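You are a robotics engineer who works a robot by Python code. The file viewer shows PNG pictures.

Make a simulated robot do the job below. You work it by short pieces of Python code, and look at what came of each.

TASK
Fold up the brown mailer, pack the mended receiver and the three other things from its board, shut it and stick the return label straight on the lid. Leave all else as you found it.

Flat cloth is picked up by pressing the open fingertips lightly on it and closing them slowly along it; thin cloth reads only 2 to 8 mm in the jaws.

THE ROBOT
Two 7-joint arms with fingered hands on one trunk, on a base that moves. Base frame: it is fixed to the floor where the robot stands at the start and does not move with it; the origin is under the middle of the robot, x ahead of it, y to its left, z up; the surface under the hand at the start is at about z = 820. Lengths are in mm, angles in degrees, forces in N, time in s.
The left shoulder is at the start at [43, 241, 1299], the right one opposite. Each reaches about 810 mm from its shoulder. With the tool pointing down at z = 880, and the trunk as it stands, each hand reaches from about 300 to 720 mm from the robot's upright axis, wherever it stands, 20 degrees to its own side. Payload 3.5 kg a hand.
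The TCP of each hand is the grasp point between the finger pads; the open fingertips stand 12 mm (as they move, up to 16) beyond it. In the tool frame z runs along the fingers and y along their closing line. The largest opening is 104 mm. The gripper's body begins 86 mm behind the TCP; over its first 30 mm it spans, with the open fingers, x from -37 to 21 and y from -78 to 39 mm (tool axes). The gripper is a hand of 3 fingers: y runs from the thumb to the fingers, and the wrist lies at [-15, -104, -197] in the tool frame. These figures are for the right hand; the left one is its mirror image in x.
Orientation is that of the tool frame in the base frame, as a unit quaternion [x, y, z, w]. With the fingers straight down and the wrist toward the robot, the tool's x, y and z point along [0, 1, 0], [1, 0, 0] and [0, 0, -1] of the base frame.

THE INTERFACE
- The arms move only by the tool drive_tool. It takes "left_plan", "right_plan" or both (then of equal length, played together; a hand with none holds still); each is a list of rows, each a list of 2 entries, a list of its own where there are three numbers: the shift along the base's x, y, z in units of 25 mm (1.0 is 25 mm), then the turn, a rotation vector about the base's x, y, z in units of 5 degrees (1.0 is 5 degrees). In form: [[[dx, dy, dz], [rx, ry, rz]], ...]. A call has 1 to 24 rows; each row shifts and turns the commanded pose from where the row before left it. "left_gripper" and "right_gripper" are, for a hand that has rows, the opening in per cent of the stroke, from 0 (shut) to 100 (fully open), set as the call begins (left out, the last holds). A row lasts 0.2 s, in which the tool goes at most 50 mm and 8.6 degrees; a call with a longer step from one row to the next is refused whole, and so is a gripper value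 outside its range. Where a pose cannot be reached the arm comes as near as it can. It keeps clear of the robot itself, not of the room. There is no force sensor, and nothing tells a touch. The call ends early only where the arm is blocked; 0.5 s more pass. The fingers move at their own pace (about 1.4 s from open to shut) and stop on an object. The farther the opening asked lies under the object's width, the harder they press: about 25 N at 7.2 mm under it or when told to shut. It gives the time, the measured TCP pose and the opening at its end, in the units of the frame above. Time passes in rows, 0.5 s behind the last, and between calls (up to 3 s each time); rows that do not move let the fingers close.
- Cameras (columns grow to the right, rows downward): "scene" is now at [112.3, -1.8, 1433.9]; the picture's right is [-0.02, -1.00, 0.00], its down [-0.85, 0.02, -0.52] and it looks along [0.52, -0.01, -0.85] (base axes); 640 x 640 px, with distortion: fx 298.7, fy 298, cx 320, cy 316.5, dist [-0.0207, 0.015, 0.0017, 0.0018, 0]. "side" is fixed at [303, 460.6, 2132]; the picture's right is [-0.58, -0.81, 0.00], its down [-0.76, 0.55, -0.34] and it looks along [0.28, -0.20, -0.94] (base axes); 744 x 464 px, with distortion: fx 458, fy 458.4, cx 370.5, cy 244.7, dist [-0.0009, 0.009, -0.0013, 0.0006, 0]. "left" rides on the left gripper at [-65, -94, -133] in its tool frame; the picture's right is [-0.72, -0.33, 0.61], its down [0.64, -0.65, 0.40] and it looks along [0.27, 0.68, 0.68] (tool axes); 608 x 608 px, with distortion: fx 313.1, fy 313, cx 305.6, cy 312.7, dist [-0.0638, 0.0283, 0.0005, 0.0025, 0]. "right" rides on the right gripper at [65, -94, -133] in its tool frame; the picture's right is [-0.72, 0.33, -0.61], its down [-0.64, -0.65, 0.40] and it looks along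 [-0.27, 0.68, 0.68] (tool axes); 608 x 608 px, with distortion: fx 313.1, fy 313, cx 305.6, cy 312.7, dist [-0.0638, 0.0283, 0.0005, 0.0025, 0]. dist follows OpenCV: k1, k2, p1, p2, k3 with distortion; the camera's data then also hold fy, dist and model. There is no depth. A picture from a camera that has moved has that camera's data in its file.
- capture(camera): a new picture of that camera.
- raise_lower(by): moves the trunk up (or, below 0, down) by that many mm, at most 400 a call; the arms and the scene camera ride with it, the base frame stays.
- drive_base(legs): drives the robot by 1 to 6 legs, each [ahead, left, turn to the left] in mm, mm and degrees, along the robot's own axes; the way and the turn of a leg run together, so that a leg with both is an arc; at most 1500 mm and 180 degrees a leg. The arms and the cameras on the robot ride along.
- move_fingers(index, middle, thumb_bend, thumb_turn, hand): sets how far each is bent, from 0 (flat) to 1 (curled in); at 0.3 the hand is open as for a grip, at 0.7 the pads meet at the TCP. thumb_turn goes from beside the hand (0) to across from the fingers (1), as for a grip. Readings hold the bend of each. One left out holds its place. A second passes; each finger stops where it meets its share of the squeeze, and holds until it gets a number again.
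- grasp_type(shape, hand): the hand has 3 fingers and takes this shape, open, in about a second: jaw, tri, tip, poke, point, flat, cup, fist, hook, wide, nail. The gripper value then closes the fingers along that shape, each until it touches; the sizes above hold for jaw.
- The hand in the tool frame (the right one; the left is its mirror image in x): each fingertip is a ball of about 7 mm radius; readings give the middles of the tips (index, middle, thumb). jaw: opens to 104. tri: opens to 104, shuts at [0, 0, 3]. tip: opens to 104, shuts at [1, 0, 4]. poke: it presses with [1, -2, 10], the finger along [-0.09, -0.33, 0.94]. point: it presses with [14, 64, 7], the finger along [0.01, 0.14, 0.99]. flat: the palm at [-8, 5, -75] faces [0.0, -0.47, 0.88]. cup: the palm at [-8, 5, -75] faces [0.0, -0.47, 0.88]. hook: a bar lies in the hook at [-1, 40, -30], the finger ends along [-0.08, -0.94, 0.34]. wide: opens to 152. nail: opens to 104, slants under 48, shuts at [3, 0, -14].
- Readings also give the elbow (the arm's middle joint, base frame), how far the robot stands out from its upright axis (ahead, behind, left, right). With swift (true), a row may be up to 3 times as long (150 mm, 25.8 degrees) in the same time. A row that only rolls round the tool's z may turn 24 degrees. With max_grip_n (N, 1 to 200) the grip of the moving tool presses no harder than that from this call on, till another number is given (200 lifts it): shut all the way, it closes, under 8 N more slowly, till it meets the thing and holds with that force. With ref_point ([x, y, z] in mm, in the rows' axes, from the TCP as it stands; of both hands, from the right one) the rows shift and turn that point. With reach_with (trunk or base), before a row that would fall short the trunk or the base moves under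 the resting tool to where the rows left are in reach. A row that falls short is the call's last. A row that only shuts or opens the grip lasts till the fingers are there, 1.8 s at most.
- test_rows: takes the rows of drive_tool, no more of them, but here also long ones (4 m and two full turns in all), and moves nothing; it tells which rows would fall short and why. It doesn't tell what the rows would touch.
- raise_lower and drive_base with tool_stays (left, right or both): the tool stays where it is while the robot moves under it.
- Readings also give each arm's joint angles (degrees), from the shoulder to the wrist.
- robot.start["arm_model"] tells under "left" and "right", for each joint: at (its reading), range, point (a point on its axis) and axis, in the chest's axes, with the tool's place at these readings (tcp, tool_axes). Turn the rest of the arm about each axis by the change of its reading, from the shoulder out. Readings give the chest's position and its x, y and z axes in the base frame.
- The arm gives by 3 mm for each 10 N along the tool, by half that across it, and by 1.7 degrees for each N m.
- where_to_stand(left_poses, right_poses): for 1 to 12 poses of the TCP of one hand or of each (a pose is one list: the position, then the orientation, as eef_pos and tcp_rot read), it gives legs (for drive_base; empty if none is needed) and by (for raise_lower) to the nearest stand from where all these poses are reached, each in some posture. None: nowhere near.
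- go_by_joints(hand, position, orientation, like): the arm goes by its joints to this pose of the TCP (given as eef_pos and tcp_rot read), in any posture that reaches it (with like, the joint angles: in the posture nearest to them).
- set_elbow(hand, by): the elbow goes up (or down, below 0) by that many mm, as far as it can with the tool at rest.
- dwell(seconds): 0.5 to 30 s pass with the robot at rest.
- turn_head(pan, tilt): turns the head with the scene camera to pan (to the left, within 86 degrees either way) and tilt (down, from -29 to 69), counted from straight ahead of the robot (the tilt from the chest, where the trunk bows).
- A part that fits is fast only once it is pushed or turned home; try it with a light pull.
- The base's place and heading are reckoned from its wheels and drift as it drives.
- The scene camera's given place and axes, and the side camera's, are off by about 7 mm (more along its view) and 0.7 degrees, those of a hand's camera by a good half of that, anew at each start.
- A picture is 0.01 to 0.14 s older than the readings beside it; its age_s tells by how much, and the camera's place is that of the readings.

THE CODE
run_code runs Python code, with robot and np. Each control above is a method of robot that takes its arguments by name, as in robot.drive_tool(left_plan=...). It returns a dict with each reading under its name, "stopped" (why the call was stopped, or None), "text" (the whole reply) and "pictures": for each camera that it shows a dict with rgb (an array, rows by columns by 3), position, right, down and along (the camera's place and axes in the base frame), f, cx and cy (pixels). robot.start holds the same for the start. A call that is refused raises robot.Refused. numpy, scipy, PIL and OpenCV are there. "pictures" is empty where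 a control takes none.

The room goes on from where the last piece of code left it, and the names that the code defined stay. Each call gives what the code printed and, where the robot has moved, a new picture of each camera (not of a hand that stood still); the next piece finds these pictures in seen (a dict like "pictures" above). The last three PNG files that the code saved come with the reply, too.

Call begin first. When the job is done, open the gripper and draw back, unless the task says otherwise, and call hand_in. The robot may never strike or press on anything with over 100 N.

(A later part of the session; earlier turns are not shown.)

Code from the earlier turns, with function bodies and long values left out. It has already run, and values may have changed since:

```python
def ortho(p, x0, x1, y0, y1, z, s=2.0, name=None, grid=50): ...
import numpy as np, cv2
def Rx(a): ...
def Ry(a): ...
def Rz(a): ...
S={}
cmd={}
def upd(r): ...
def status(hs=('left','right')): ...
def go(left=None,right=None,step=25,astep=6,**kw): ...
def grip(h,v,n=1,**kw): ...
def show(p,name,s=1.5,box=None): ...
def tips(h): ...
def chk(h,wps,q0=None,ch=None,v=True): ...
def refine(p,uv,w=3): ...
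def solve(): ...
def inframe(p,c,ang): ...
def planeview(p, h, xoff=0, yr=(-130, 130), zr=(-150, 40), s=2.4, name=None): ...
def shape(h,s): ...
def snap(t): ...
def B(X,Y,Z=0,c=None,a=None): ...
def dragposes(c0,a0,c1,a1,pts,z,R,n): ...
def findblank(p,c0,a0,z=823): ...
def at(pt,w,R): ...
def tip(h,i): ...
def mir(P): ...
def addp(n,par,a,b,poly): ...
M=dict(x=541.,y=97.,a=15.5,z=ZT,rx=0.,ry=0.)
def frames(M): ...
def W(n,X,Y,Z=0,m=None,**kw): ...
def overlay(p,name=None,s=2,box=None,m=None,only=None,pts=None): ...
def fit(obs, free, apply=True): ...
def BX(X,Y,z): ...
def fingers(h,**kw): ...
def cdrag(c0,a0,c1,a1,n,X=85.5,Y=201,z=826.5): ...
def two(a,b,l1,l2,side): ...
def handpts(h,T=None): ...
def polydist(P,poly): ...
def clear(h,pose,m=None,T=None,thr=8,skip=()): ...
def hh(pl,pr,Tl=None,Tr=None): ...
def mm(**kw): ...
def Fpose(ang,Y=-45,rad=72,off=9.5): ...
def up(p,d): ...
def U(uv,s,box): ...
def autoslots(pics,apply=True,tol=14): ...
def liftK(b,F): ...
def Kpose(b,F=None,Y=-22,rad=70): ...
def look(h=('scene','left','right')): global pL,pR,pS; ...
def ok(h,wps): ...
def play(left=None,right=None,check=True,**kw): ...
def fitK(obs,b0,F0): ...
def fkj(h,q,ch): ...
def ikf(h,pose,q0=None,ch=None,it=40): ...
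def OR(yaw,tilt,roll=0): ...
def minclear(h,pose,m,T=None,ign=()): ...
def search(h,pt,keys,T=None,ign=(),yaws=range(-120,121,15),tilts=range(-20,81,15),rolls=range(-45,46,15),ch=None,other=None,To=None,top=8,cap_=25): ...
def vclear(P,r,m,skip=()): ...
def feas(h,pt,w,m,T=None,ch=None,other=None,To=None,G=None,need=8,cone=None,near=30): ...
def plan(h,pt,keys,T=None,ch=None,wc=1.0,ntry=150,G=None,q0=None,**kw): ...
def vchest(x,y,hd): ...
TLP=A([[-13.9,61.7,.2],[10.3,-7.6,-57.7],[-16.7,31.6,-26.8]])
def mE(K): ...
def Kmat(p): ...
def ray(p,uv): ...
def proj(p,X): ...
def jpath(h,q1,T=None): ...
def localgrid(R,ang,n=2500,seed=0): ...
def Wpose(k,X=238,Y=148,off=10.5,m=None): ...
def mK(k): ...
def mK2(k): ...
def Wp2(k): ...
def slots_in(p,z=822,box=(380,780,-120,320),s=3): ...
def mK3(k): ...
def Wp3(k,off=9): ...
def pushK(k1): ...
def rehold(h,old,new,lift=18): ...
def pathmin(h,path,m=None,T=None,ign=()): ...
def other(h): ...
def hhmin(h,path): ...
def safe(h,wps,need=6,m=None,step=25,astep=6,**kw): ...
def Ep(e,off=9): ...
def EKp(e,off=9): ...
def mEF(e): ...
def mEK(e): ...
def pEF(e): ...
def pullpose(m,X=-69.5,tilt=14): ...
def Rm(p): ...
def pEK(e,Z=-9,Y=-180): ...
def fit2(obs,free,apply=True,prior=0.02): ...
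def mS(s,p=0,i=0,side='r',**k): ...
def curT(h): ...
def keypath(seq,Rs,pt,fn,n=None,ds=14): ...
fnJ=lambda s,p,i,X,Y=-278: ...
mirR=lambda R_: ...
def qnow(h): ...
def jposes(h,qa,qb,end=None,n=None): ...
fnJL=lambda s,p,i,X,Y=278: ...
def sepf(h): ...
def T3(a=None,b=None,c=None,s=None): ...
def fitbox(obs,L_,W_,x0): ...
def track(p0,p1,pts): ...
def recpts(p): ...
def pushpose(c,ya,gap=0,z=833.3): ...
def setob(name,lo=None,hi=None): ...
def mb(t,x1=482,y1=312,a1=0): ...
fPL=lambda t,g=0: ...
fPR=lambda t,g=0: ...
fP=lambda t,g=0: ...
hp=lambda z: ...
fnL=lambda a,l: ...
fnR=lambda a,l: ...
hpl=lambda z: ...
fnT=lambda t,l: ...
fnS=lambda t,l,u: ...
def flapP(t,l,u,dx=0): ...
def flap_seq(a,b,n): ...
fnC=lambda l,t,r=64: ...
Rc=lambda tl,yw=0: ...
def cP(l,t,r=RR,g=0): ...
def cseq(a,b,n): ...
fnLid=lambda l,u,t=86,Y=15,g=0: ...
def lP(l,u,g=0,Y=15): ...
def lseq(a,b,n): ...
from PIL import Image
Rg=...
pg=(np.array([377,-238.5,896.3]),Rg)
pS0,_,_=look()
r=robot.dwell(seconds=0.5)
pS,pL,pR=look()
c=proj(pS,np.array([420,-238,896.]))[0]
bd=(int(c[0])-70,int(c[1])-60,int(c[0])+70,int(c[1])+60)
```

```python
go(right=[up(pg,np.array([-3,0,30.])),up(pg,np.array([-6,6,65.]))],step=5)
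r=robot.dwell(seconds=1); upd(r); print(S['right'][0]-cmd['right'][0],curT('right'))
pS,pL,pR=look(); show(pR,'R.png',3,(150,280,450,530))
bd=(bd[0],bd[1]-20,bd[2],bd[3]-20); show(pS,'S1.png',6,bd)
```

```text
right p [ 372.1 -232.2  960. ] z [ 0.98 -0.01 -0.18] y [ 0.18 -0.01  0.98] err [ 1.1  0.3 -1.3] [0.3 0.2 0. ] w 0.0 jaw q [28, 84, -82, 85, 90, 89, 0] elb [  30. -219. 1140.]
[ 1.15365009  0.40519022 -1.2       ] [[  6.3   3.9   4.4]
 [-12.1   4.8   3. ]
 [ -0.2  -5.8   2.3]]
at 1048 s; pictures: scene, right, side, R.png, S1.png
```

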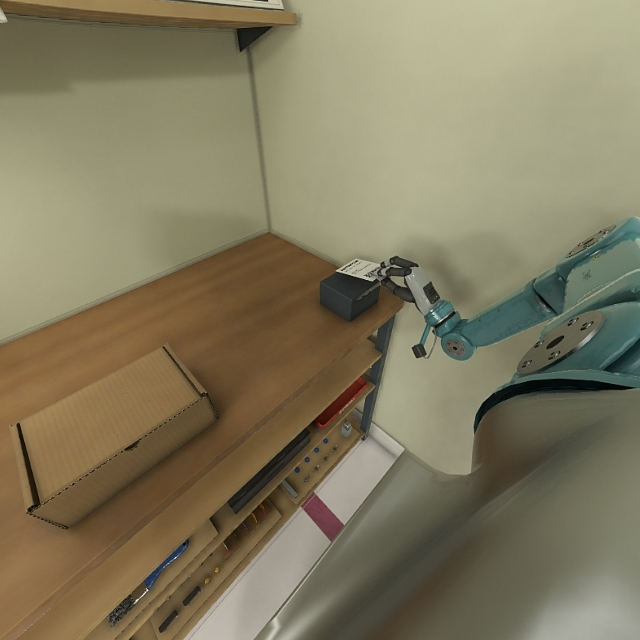

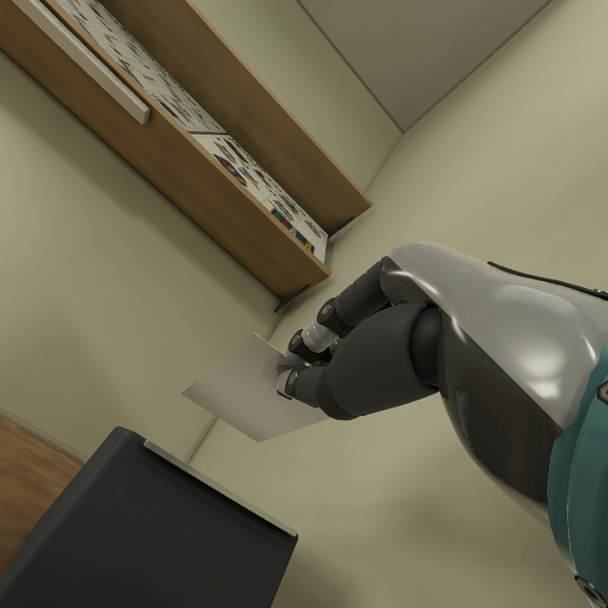

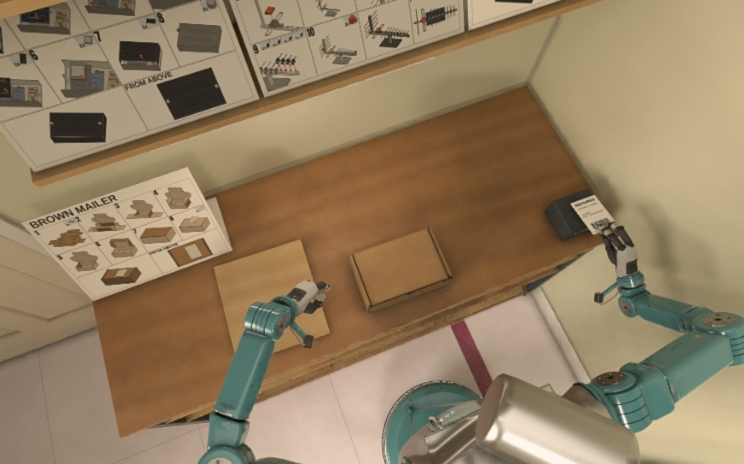

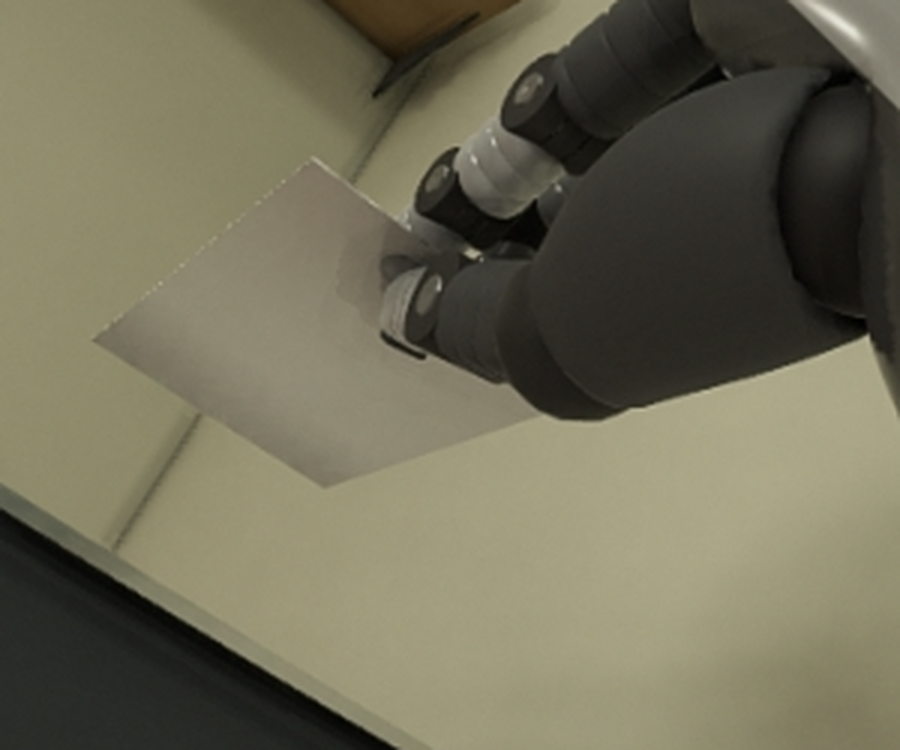

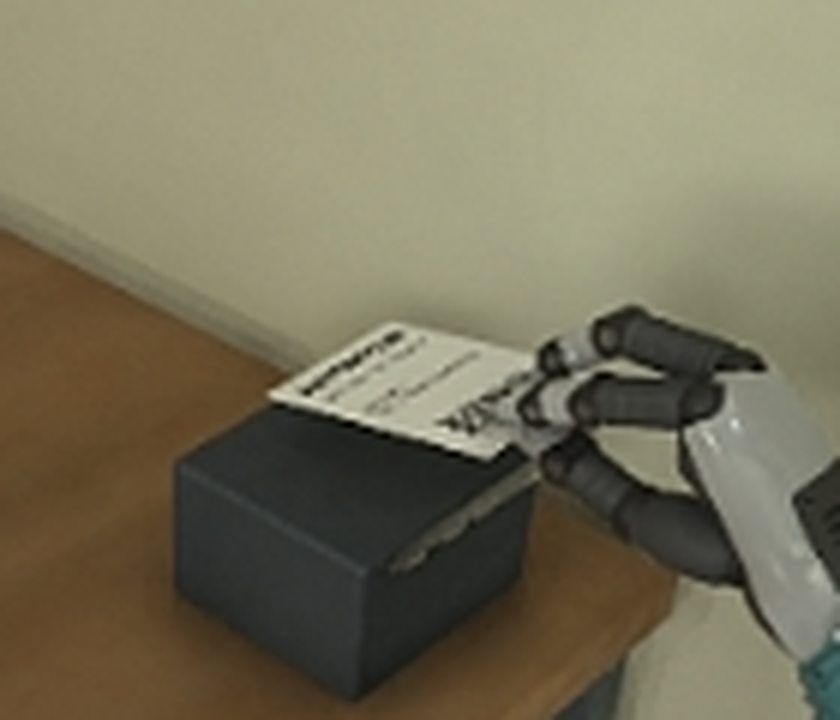

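```python
w0=[(np.array([390,-80,990.]),Rg),(np.array([435,150,1000.]),Rg),(np.array([444,298,990.]),Rg)]
o=ok('right',w0); print(o, hh(cmd['left'],w0[-1],TLP,curT('right')))
if o is True:
    go(right=w0,step=18)
r=robot.turn_head(pan=0,tilt=46); upd(r)
r=robot.dwell(seconds=0.5); upd(r); status()
pS,pL,pR=look(); show(pR,'R.png',3,(150,280,450,530)); show(pL,'L.png',3,(290,30,590,330)); show(pS,'S1.png',6,(245,260,405,400))
```

```text
True (212, 'index', 'index')
right p [442.8 297.  990.4] z [ 0.98 -0.01 -0.18] y [ 0.18 -0.01  0.98] err [-1.2 -1.   0.4] [0.2 0.1 0.1] w 0.0 jaw q [41, 18, -83, 102, 98, 83, -85] elb [171.   8. 949.]
left p [ 440.4  582.  1009. ] z [-0.15 -0.02 -0.99] y [ 0.74 -0.67 -0.1 ] err [ 0.4  2.  -1. ] [0.2 0.  0.2] w 0.0 point q [98, 64, -88, 103, 99, -62, -3] elb [ 167.  820. 1201.]
right p [442.9 296.6 990.4] z [ 0.98 -0.   -0.17] y [ 0.17 -0.    0.98] err [-1.1 -1.4  0.4] [0.2 0.  0.3] w 0.0 jaw q [41, 18, -83, 102, 98, 83, -85] elb [171.   8. 949.]
at 1057 s; pictures: scene, right, side, R.png, L.png, S1.png
```

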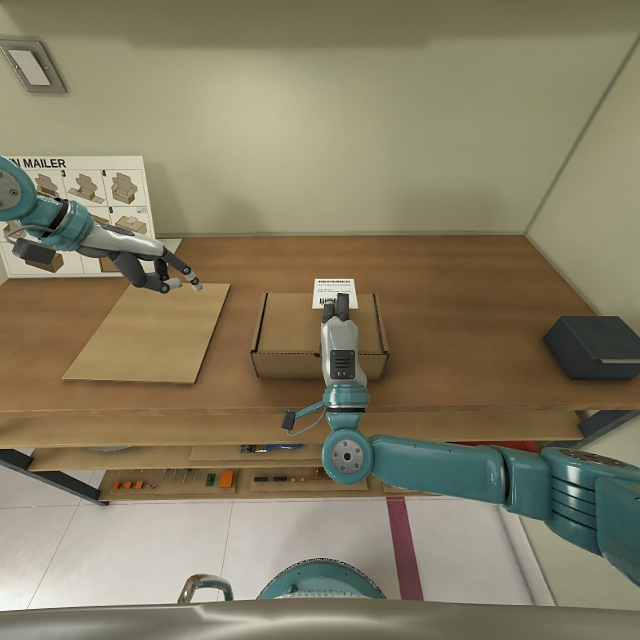

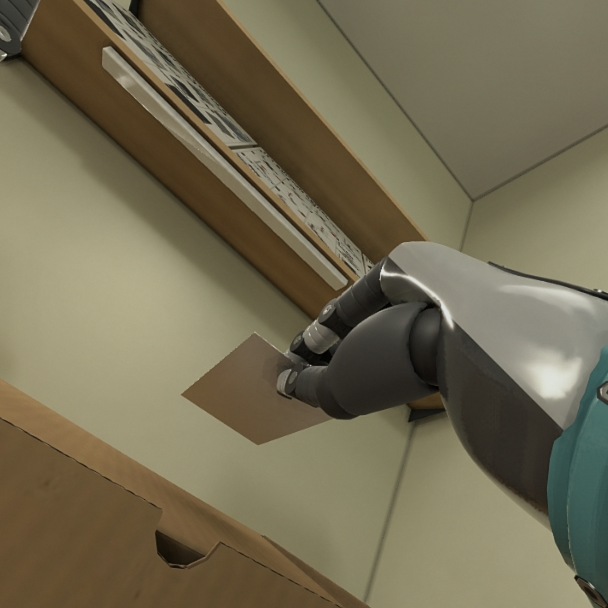

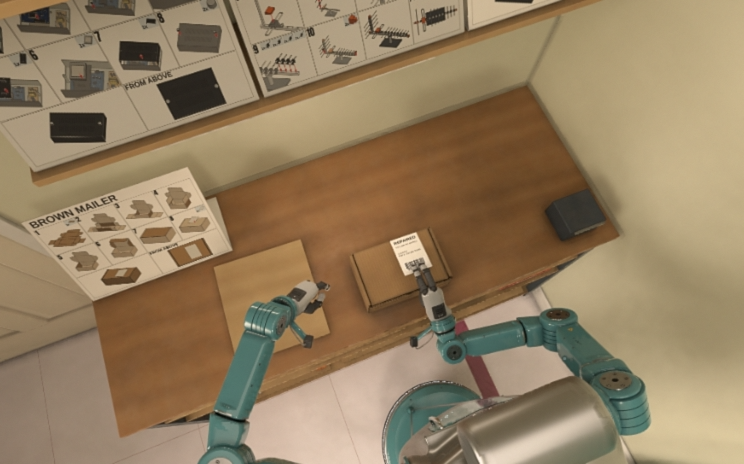

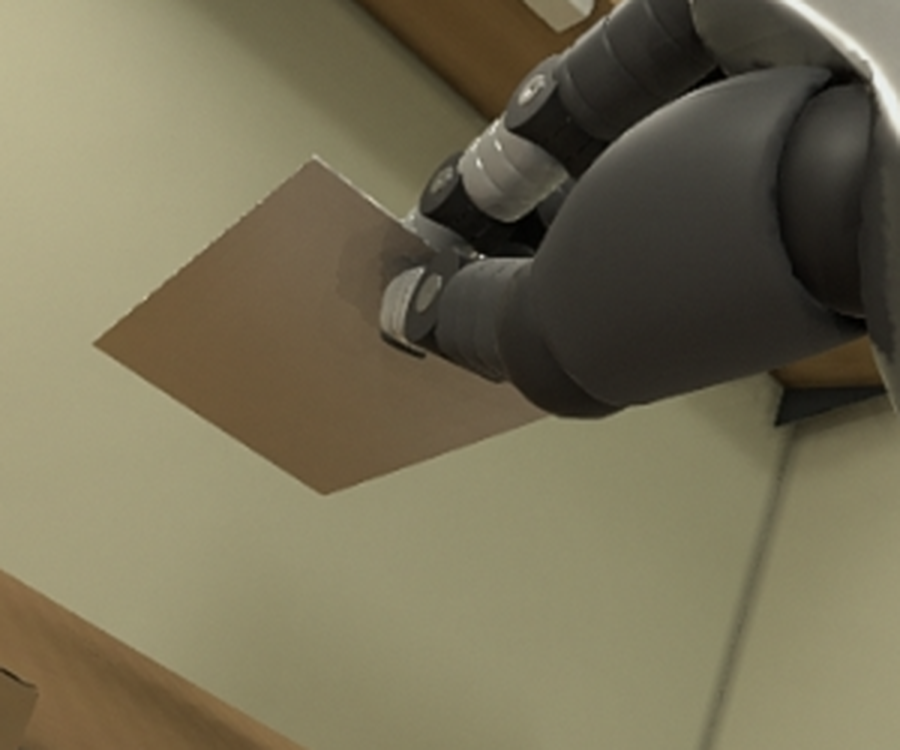

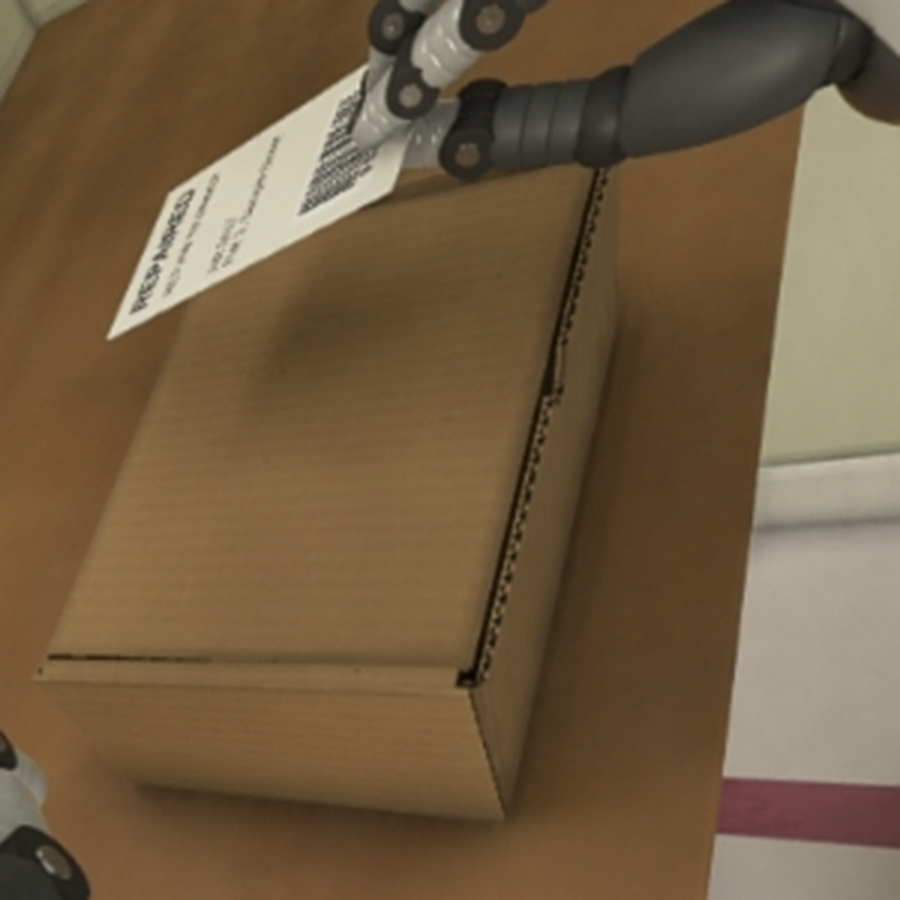

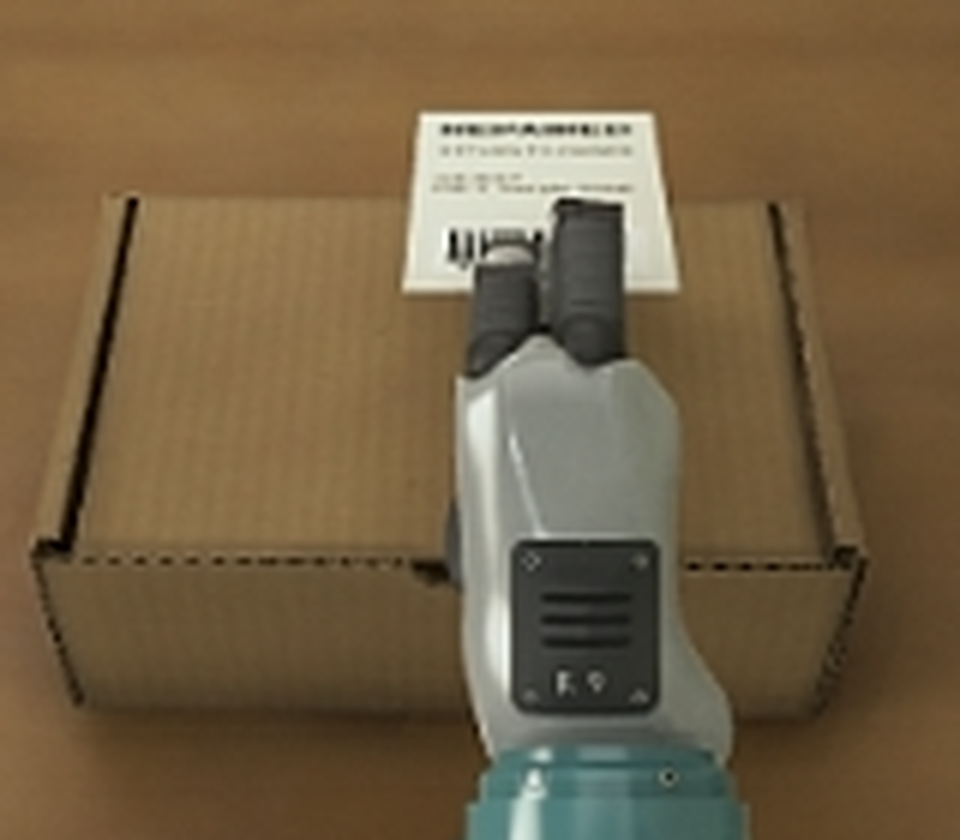

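```python
from scipy.optimize import least_squares
LL,LW=114.5,76.0
CN={'fl':(1,1),'fr':(1,-1),'nl':(-1,1),'nr':(-1,-1)}
def labpts(v,Ln=LL,Wd=LW):
    R=Rz(v[5])*Ry(v[4])*Rx(v[3]); return {k:v[:3]+R.apply([a*Ln/2,b*Wd/2,0]) for k,(a,b) in CN.items()},R
def fitlab(obs,v0,freeD=False):
    def res(v):
        P,_=labpts(v,*(v[6:8] if freeD else (LL,LW)))
        return np.concatenate([proj(p,P[k])[0]-np.array(uv) for p,k,uv in obs])
    s=least_squares(res,np.r_[v0,[LL,LW]] if freeD else np.array(v0,float)); print(np.round(s.x,1),np.round(s.fun,1)); return s.x
b1=(150,280,450,530); b2=(290,30,590,330); b3=(245,260,405,400)
oR=[(pR,'nl',U((315,155),3,b1)),(pR,'fl',U((93,344),3,b1)),(pR,'fr',U((325,495),3,b1))]
oL=[(pL,'fl',U((107,339),3,b2)),(pL,'fr',U((170,193),3,b2)),(pL,'nl',U((391,192),3,b2))]
oS=[(pS,'fl',U((421,111),6,b3)),(pS,'fr',U((651,112),6,b3)),(pS,'nl',U((402,292),6,b3)),(pS,'nr',U((680,292),6,b3))]
v0=[490,298,975,0,17,0]
v=fitlab(oR+oL+oS,v0,True); v=fitlab(oR+oL+oS,v0); fitlab(oR+oL,v0); fitlab(oR,v0); fitlab(oS+oL,v0)
def boxfit(obs,v0):
    def res(w):
        R=Rz(w[3]); return np.concatenate([proj(p,np.array([w[0],w[1],w[2]])+R.apply(P))[0]-np.array(uv) for p,P,uv in obs])
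    s=least_squares(res,v0); print('box',np.round(s.x,1),np.round(s.fun,1)); return s.x
ob=[(pL,(80,124,0),U((34,679),3,b2)),(pL,(-83,123,-1),U((478,688),3,b2)),(pS,(80,124,0),U((108,197),6,b3)),(pS,(80,-124,0),U((801,201),6,b3)),(pS,(-83,123,-1),U((32,555),6,b3)),(pS,(-83,-123,-1),U((864,561),6,b3))]
boxfit(ob,[490,317,909,-2]); print(M['x'],M['y'],M['a'])
```

```text
[491.2 292.  977.9  -1.   13.7  -2.3 113.6  76. ] [-0.   0.7 -0.4 -0.   0.5  0.5 -0.3 -0.3  0.2 -0.   0.7 -0.5 -0.7 -0.3 -0.3 -0.2 -1.1 -1.  -1.1 -0.6]
[491.3 292.  977.9  -1.   13.6  -2.5] [ 0.1  0.5 -0.5  0.3  0.5  0.6 -0.7 -0.3 -0.1 -0.   1.  -0.5 -0.6 -0.4 -0.2 -0.4 -1.2 -0.8 -1.1 -0.4]
[491.5 292.1 978.1  -1.1  13.7  -2.5] [-0.3 -0.1 -0.6  0.2  0.5  0.3 -0.9 -0.2 -0.2 -0.1  0.6 -0.5]
[494.2 291.4 979.   -0.9  14.   -2.5] [-0.  0. -0.  0.  0. -0.]
[492.3 290.3 976.4  -1.3  13.7  -2.5] [ 0.3 -0.1  0.6 -0.1 -0.1 -0.6 -0.2 -0.3 -0.3  0.   0.   0.3  0.6  0.2]
box [489.2 316.5 907.7  -0.9] [-0.8 -0.   0.4  0.5  0.3 -0.7 -0.  -0.8  0.6  0.6  0.3  0.6]
490.7977904701538 317.2320540658061 -2.0416640897580005
at 1057 s; pictures: none, as the robot has not moved
```

```python
vlab=v.copy(); Tr0=(S['right'][0].copy(),S['right'][1])
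ortho(pL,390,590,180,455,908.5,4,'O1.png',20)
ortho(pS,390,590,180,455,908.5,4,'O2.png',20)
overlay(pL,'L.png',3,b2)
```

```text
at 1057 s; pictures: O1.png, O2.png, L.png
```

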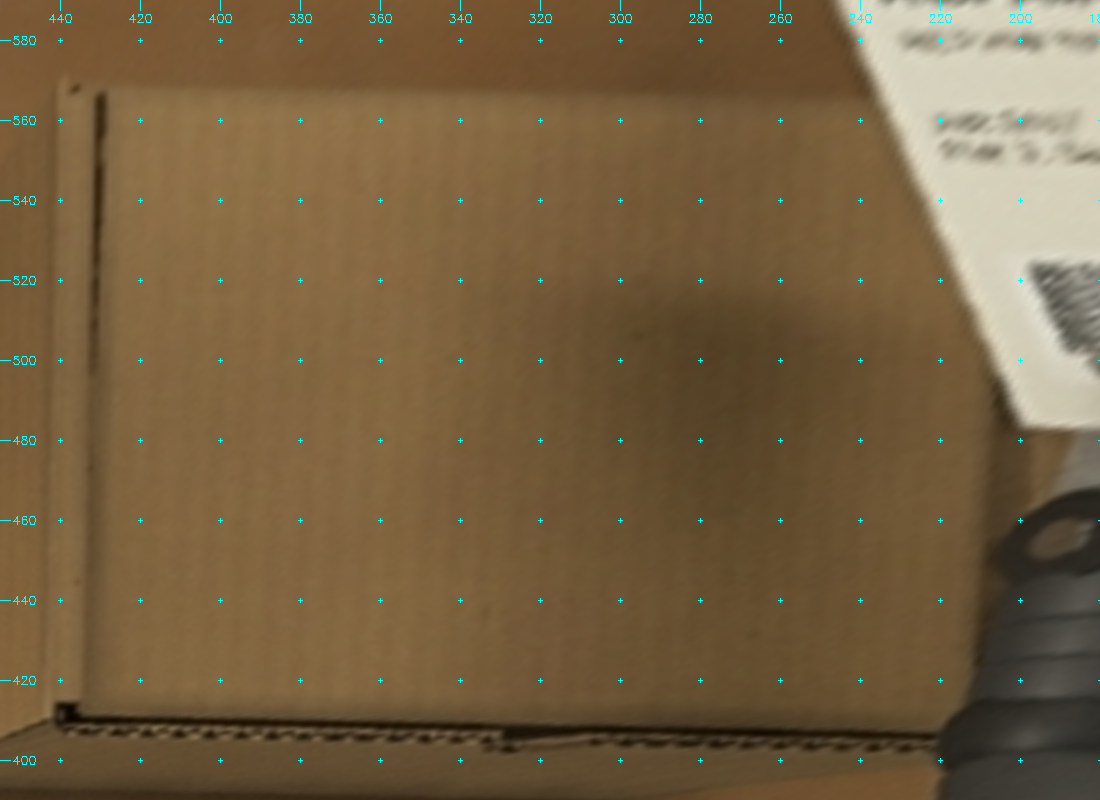

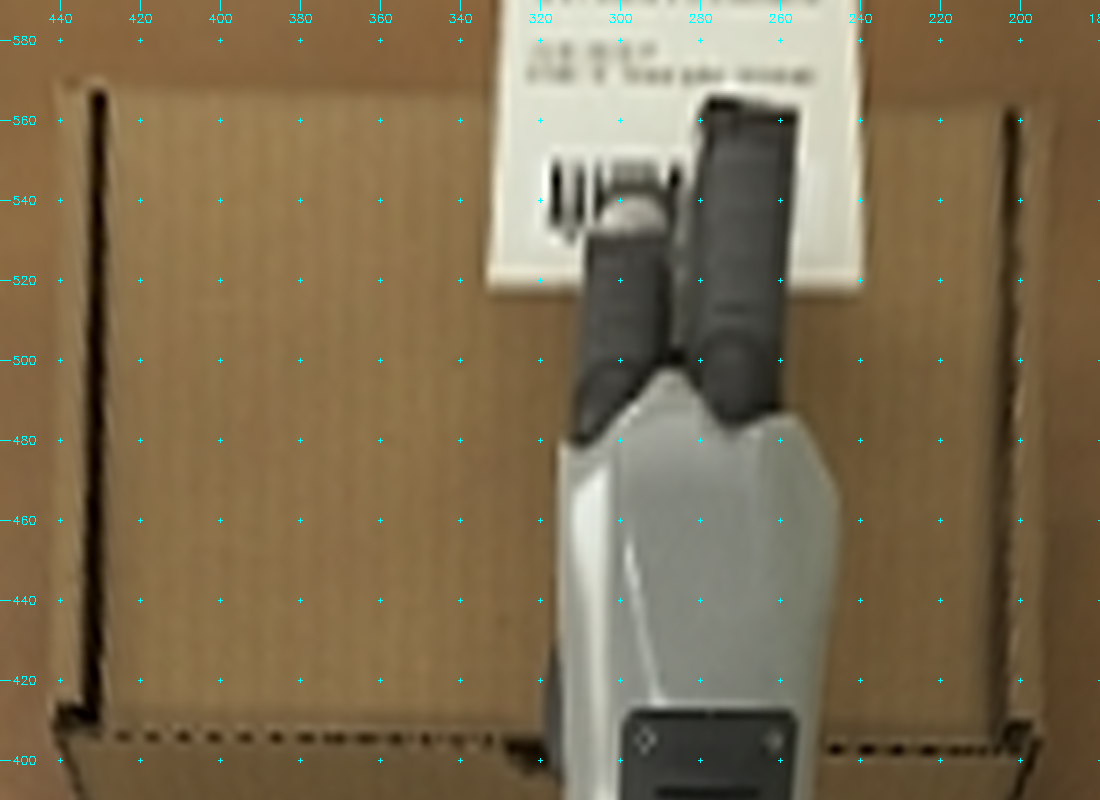

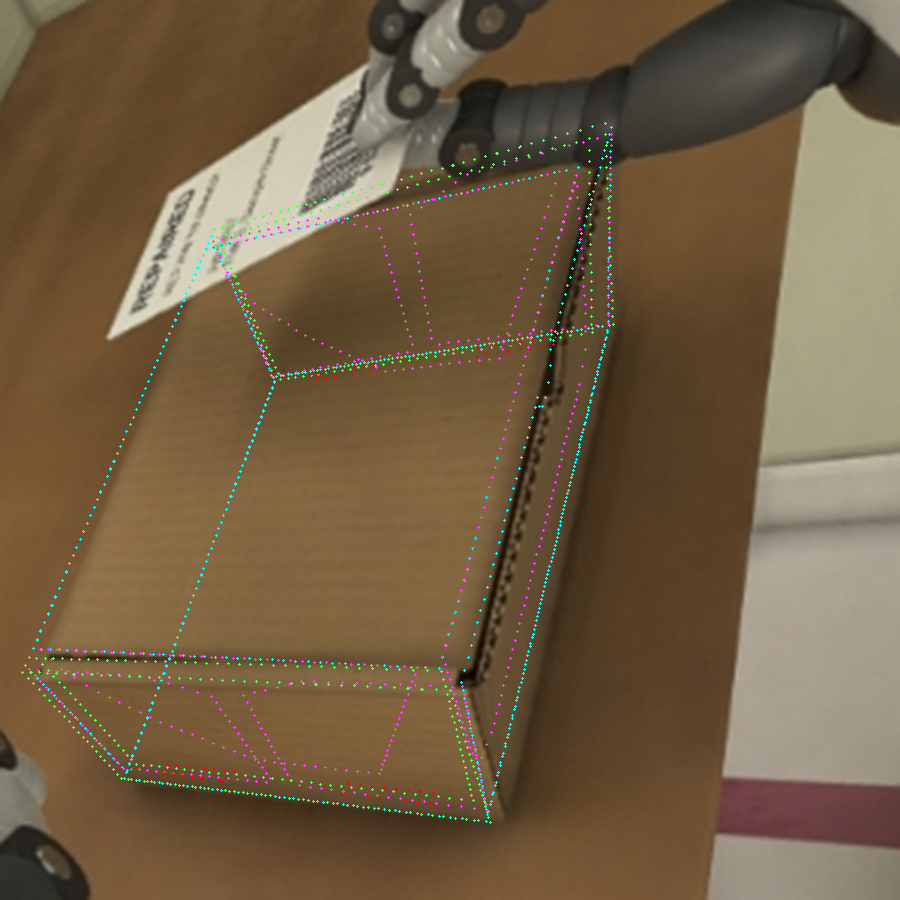

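```python
M.update(x=487.6,y=317.0,a=-1.0)
def onY(p,uv,y0):
    f=lambda w: proj(p,np.array([w[0],y0,w[1]]))[0]-np.array(uv)
    s=least_squares(f,[430,980]); return np.array([s.x[0],y0,s.x[1]])
P0,R0=Tr0
for uv in [(425,168),(470,181),(530,168),(600,167),(660,153),(760,115),(850,92)]:
    w=onY(pL,U(uv,3,b2),297); print(uv,np.round(w),np.round(w-P0),np.round(R0.inv().apply(w-P0)))
for uv in [(466,155),(600,128)]:
    w=onY(pL,U(uv,3,b2),305); print('joint',np.round(w-P0))
Pl,Rl=labpts(vlab)
Lt={k:R0.inv().apply(p-P0) for k,p in Pl.items()}; RlT=R0.inv()*Rl
print({k:np.round(p,1) for k,p in Lt.items()})
def placeP(alpha,h=0,Y=-20,dx=0,yaw=-1.0):
    Rw=Rz(yaw)*Ry(alpha); Rt=Rw*RlT.inv()
    far=(Lt['fl']+Lt['fr'])/2
    w=np.array([488.5,317,908.3+h])+Rz(-1.0).apply([LL/2+dx,Y,0])
    return at(far,w,Rt)
for al in (12,15,18,21,24):
    p=placeP(al); print(al,np.round(p[0]),np.round(p[1].apply([0,0,1]),2),clear('right',p,M,curT('right'),thr=15))
```

```text
(425, 168) [439. 297. 973.] [ -4.   0. -17.] [  0. -18.  -1.]
(470, 181) [427. 297. 965.] [-16.   0. -25.] [  0. -28. -11.]
(530, 168) [411. 297. 964.] [-32.   0. -26.] [  0. -31. -27.]
(600, 167) [393. 297. 959.] [-50.   0. -32.] [  0. -40. -43.]
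(660, 153) [379. 297. 958.] [-64.   0. -32.] [  0. -43. -57.]
(760, 115) [357. 297. 961.] [-86.   0. -30.] [ -0. -44. -79.]
(850, 92) [340. 297. 960.] [-103.    0.  -31.] [ -0. -48. -96.]
joint [-18.   8. -12.]
joint [-51.   8. -16.]
{'fl': array([ 31.3,  -8. , 108.4]), 'fr': array([-44.6,  -6.9, 105.5]), 'nl': array([35.7, -0.9, -5.8]), 'nr': array([-40.2,   0.2,  -8.7])}
12 [441. 300. 931.] [ 0.99  0.02 -0.15] {'F:thumbB': 12, 'F:thumbP': -5, 'F:thumb': 1, 'L:thumbP': 1, 'L:thumb': 1, 'T:thumbP': 1, 'T:thumb': 1}
15 [442. 300. 937.] [ 0.98  0.02 -0.2 ] {'F:thumbP': 2, 'F:thumb': 6, 'L:thumbP': 7, 'L:thumb': 7, 'T:thumbP': 8, 'T:thumb': 8}
18 [444. 300. 942.] [ 0.97  0.02 -0.25] {'F:thumbP': 10, 'F:thumb': 11, 'L:thumbP': 14, 'L:thumb': 14, 'T:thumbP': 14, 'T:thumb': 14}
21 [445. 300. 948.] [ 0.95  0.02 -0.3 ] {}
24 [448. 300. 953.] [ 0.94  0.02 -0.35] {}
at 1057 s; pictures: none, as the robot has not moved
```

```python
AL=17
w0=[placeP(AL,30),placeP(AL,8)]
o=ok('right',w0+[placeP(AL,-1),up(placeP(AL,0),np.array([-45,0,0.]))]); print(o)
if o is True:
    go(right=w0,step=8,astep=3)
    r=robot.dwell(seconds=1); upd(r); status()
    pS,pL,pR=look()
    def drawlab(p,name,s,box,P):
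        im=Image.fromarray(np.asarray(p['rgb'])).crop(box).resize((int((box[2]-box[0])*s),int((box[3]-box[1])*s)),Image.BICUBIC)
        from PIL import ImageDraw
        d=ImageDraw.Draw(im)
        for k,w in P.items():
            u=proj(p,w)[0]; x=(u[0]-box[0]+0.5)*s; y=(u[1]-box[1]+0.5)*s
            d.ellipse([x-2,y-2,x+2,y+2],outline=(255,0,255))
        im.save(name)
    Pn={k:S['right'][0]+S['right'][1].apply(p) for k,p in Lt.items()}
    print({k:np.round(p,1) for k,p in Pn.items()})
    drawlab(pR,'R.png',3,b1,Pn); drawlab(pL,'L.png',4,(320,50,545,275),Pn); drawlab(pS,'S1.png',6,b3,Pn)
```

```text
True
right p [444.4 298.2 948.6] z [ 0.97  0.03 -0.23] y [ 0.24 -0.02  0.97] err [ 1.4 -2.1  0.1] [0.2 0.2 0.2] w 0.0 jaw q [39, 18, -84, 97, 98, 82, -79] elb [165.  12. 942.]
left p [ 440.4  582.  1009. ] z [-0.15 -0.02 -0.99] y [ 0.74 -0.67 -0.1 ] err [ 0.4  2.  -1. ] [0.2 0.  0.2] w 0.0 point q [98, 64, -88, 103, 99, -61, -3] elb [ 167.  820. 1201.]
right p [444.4 298.1 948.7] z [ 0.97  0.03 -0.23] y [ 0.24 -0.02  0.97] err [ 1.4 -2.2  0.2] [0.2 0.2 0.2] w 0.0 jaw q [39, 18, -84, 97, 98, 82, -79] elb [165.  12. 942.]
{'fl': array([547.2, 332.3, 916.3]), 'fr': array([546.2, 256.3, 916.1]), 'nl': array([437.8, 333.6, 950.1]), 'nr': array([436.8, 257.6, 949.9])}
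at 1060 s; pictures: scene, right, side, R.png, L.png, S1.png
```

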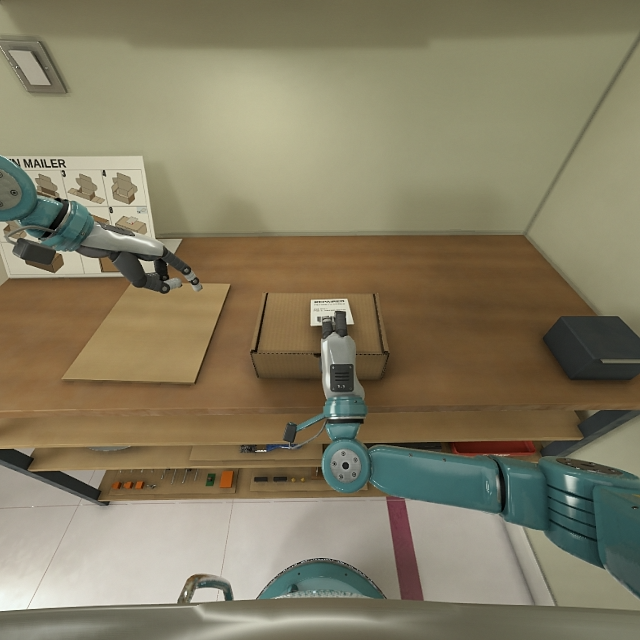

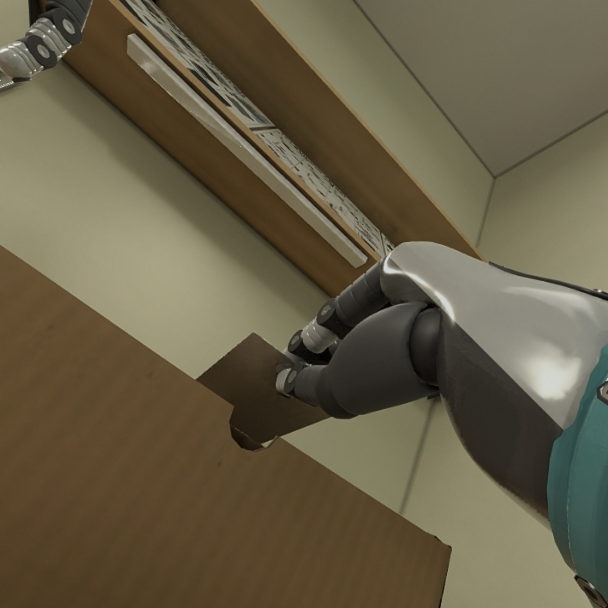

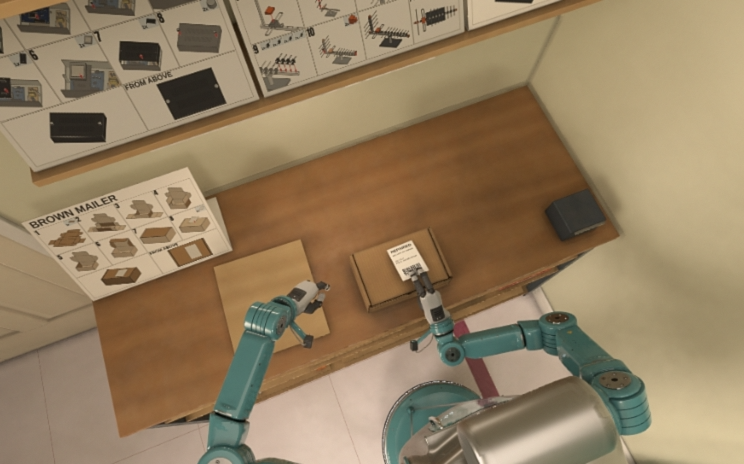

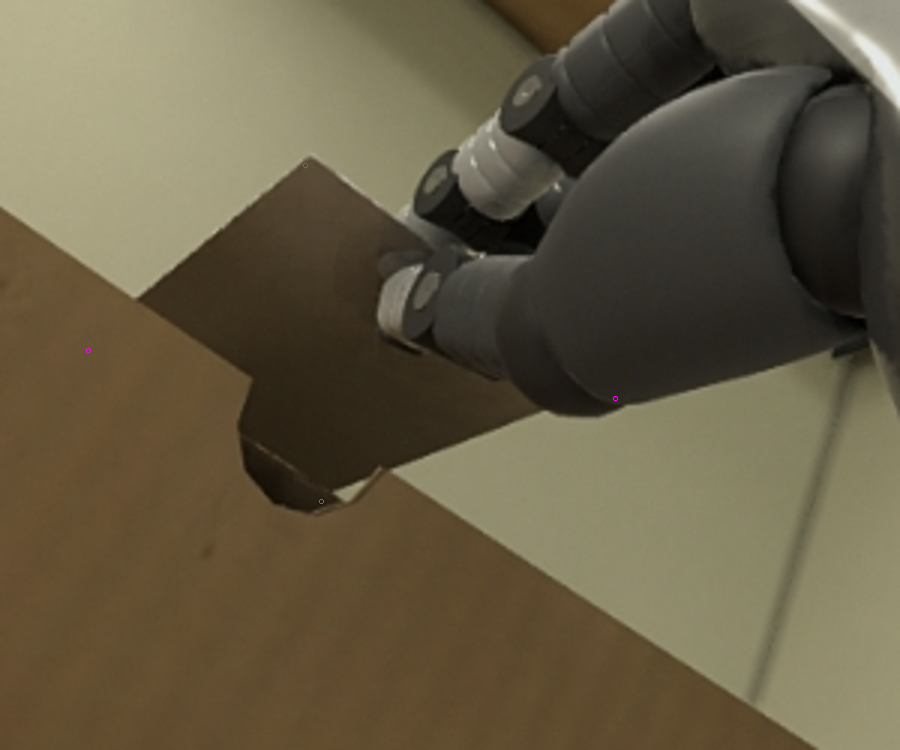

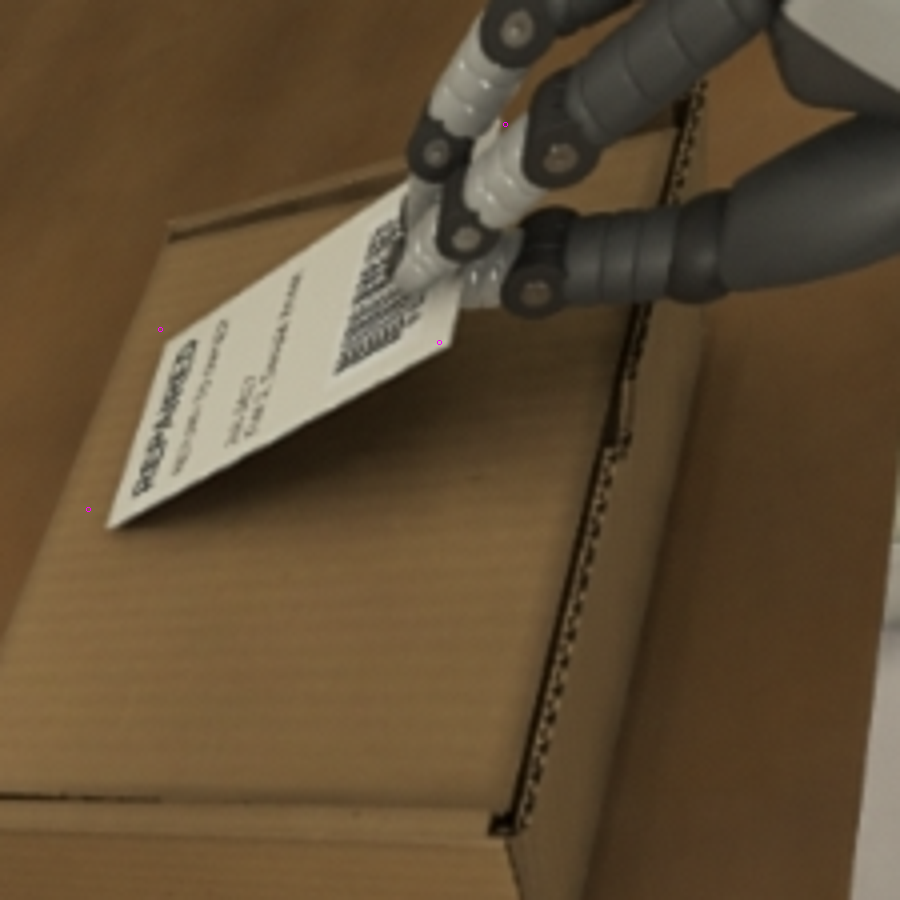

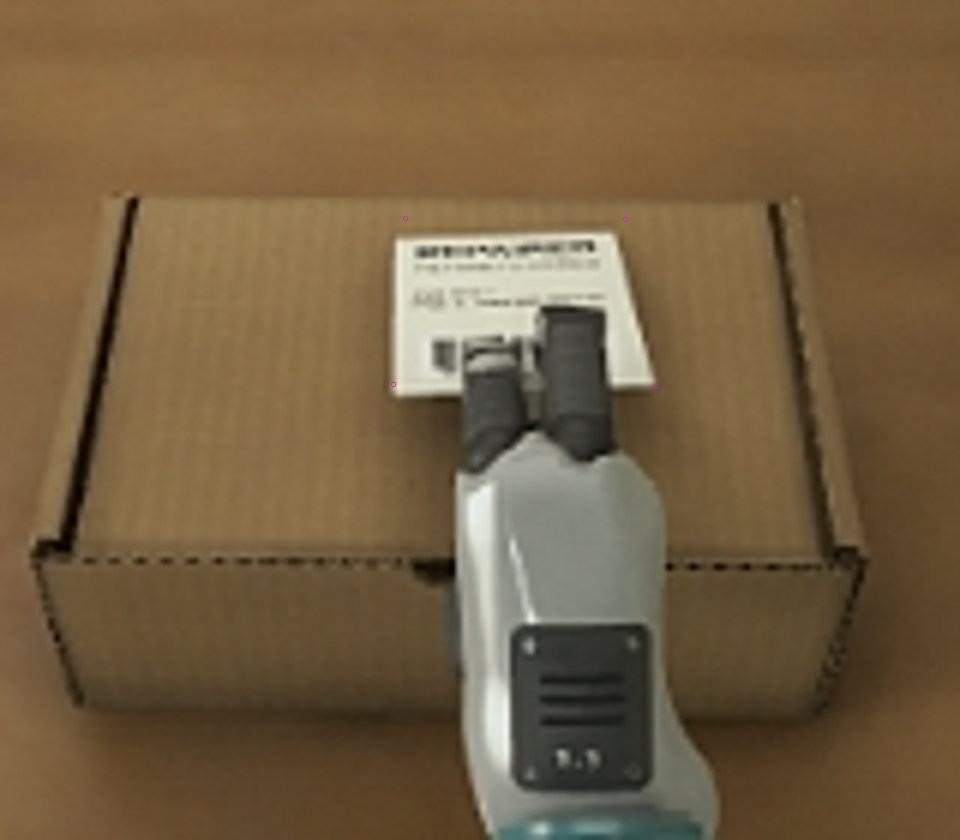

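```python
b4=(320,50,545,275)
oL=[(pL,'fl',U((106,527),4,b4)),(pL,'fr',U((168,346),4,b4)),(pL,'nl',U((451,347),4,b4))]
oS=[(pS,'fl',U((395,238),6,b3)),(pS,'fr',U((612,232),6,b3)),(pS,'nl',U((394,395),6,b3)),(pS,'nr',U((656,385),6,b3))]
oR=[(pR,'nl',U((311,156),3,b1))]
v2=fitlab(oL+oS+oR,[490,296,933,0,17,0]); fitlab(oL+oS,v2); fitlab(oS,v2)
print(labpts(v2)[0])
print(pR.keys())
print(S['right'][1].inv().apply(np.array(pR['position'])-S['right'][0]) if 'position' in pR else '')
print(Tr0[0],Tr0[1].as_matrix().round(3))
print(S['right'][1].as_matrix().round(3))
print(curT('right'))
```

```text
[489.2 297.3 931.5  -0.6  19.7   0.9] [-0.1  0.3  0.1 -0.1  0.5 -1.4 -0.  -0.1  0.3 -0.1 -0.5 -0.4 -0.5  0.1 -0.6  0.4]
[489.9 296.7 930.4  -0.9  19.5   0.8] [-0.2  0.5 -0.2  0.   0.2 -0.3  0.3 -0.1  0.6 -0.1 -0.2 -0.1 -0.3  0.3]
[490.2 296.9 930.1  -0.6  19.6   1.5] [-0.1  0.1  0.1 -0.1  0.1 -0.1 -0.1  0.1]
{'fl': array([542.36217538, 336.1602794 , 911.75886631]), 'fr': array([543.82586455, 260.17845456, 912.54620949]), 'nl': array([434.60991092, 334.48548763, 950.44858816]), 'nr': array([436.0736001 , 258.5036628 , 951.23593133])}
dict_keys(['position', 'right', 'down', 'along', 'f', 'cx', 'cy', 'fy', 'dist', 'model', 'age_s', 'rgb', 'raw', 'name'])
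[  66.78242219  -93.4941259  -138.1230935 ]
[442.92171086 296.5873363  990.4       ] [[ 0.004  0.174  0.985]
 [ 1.    -0.004 -0.004]
 [ 0.004  0.985 -0.174]]
[[-0.02   0.235  0.972]
 [ 0.999 -0.021  0.025]
 [ 0.026  0.972 -0.235]]
[[  6.9   3.    4.1]
 [-11.5   5.2   4.1]
 [  0.7  -5.4   2.9]]
at 1060 s; pictures: none, as the robot has not moved
```

```python
def rot_about(pose,c,R): return (c+R.apply(pose[0]-c),R*pose[1])
c=v2[:3]
p=rot_about(cmd['right'],c,Rz(-1.9)); p=up(p,np.array([2.5,0,0.]))
go(right=[p],step=2,astep=1)
r=robot.dwell(seconds=0.5); upd(r)
pS,pL,pR=look()
v3=v2+np.array([2.5,0,0,0,0,-1.9])
Pn=labpts(v3)[0]
drawlab(pR,'R.png',3,b1,Pn); drawlab(pL,'L.png',4,b4,Pn); drawlab(pS,'S1.png',6,b3,Pn)
print(curT('right'))
```

```text
right p [447.  301.6 948.8] z [ 0.97 -0.01 -0.24] y [ 0.24 -0.03  0.97] err [ 1.4 -0.2  0.3] [0.2 0.2 0.3] w 0.0 jaw q [39, 16, -84, 96, 98, 84, -80] elb [164.  24. 944.]
[[  6.9   3.    4.1]
 [-11.5   5.2   4.1]
 [  0.7  -5.4   2.9]]
at 1062 s; pictures: scene, right, side, R.png, L.png, S1.png
```

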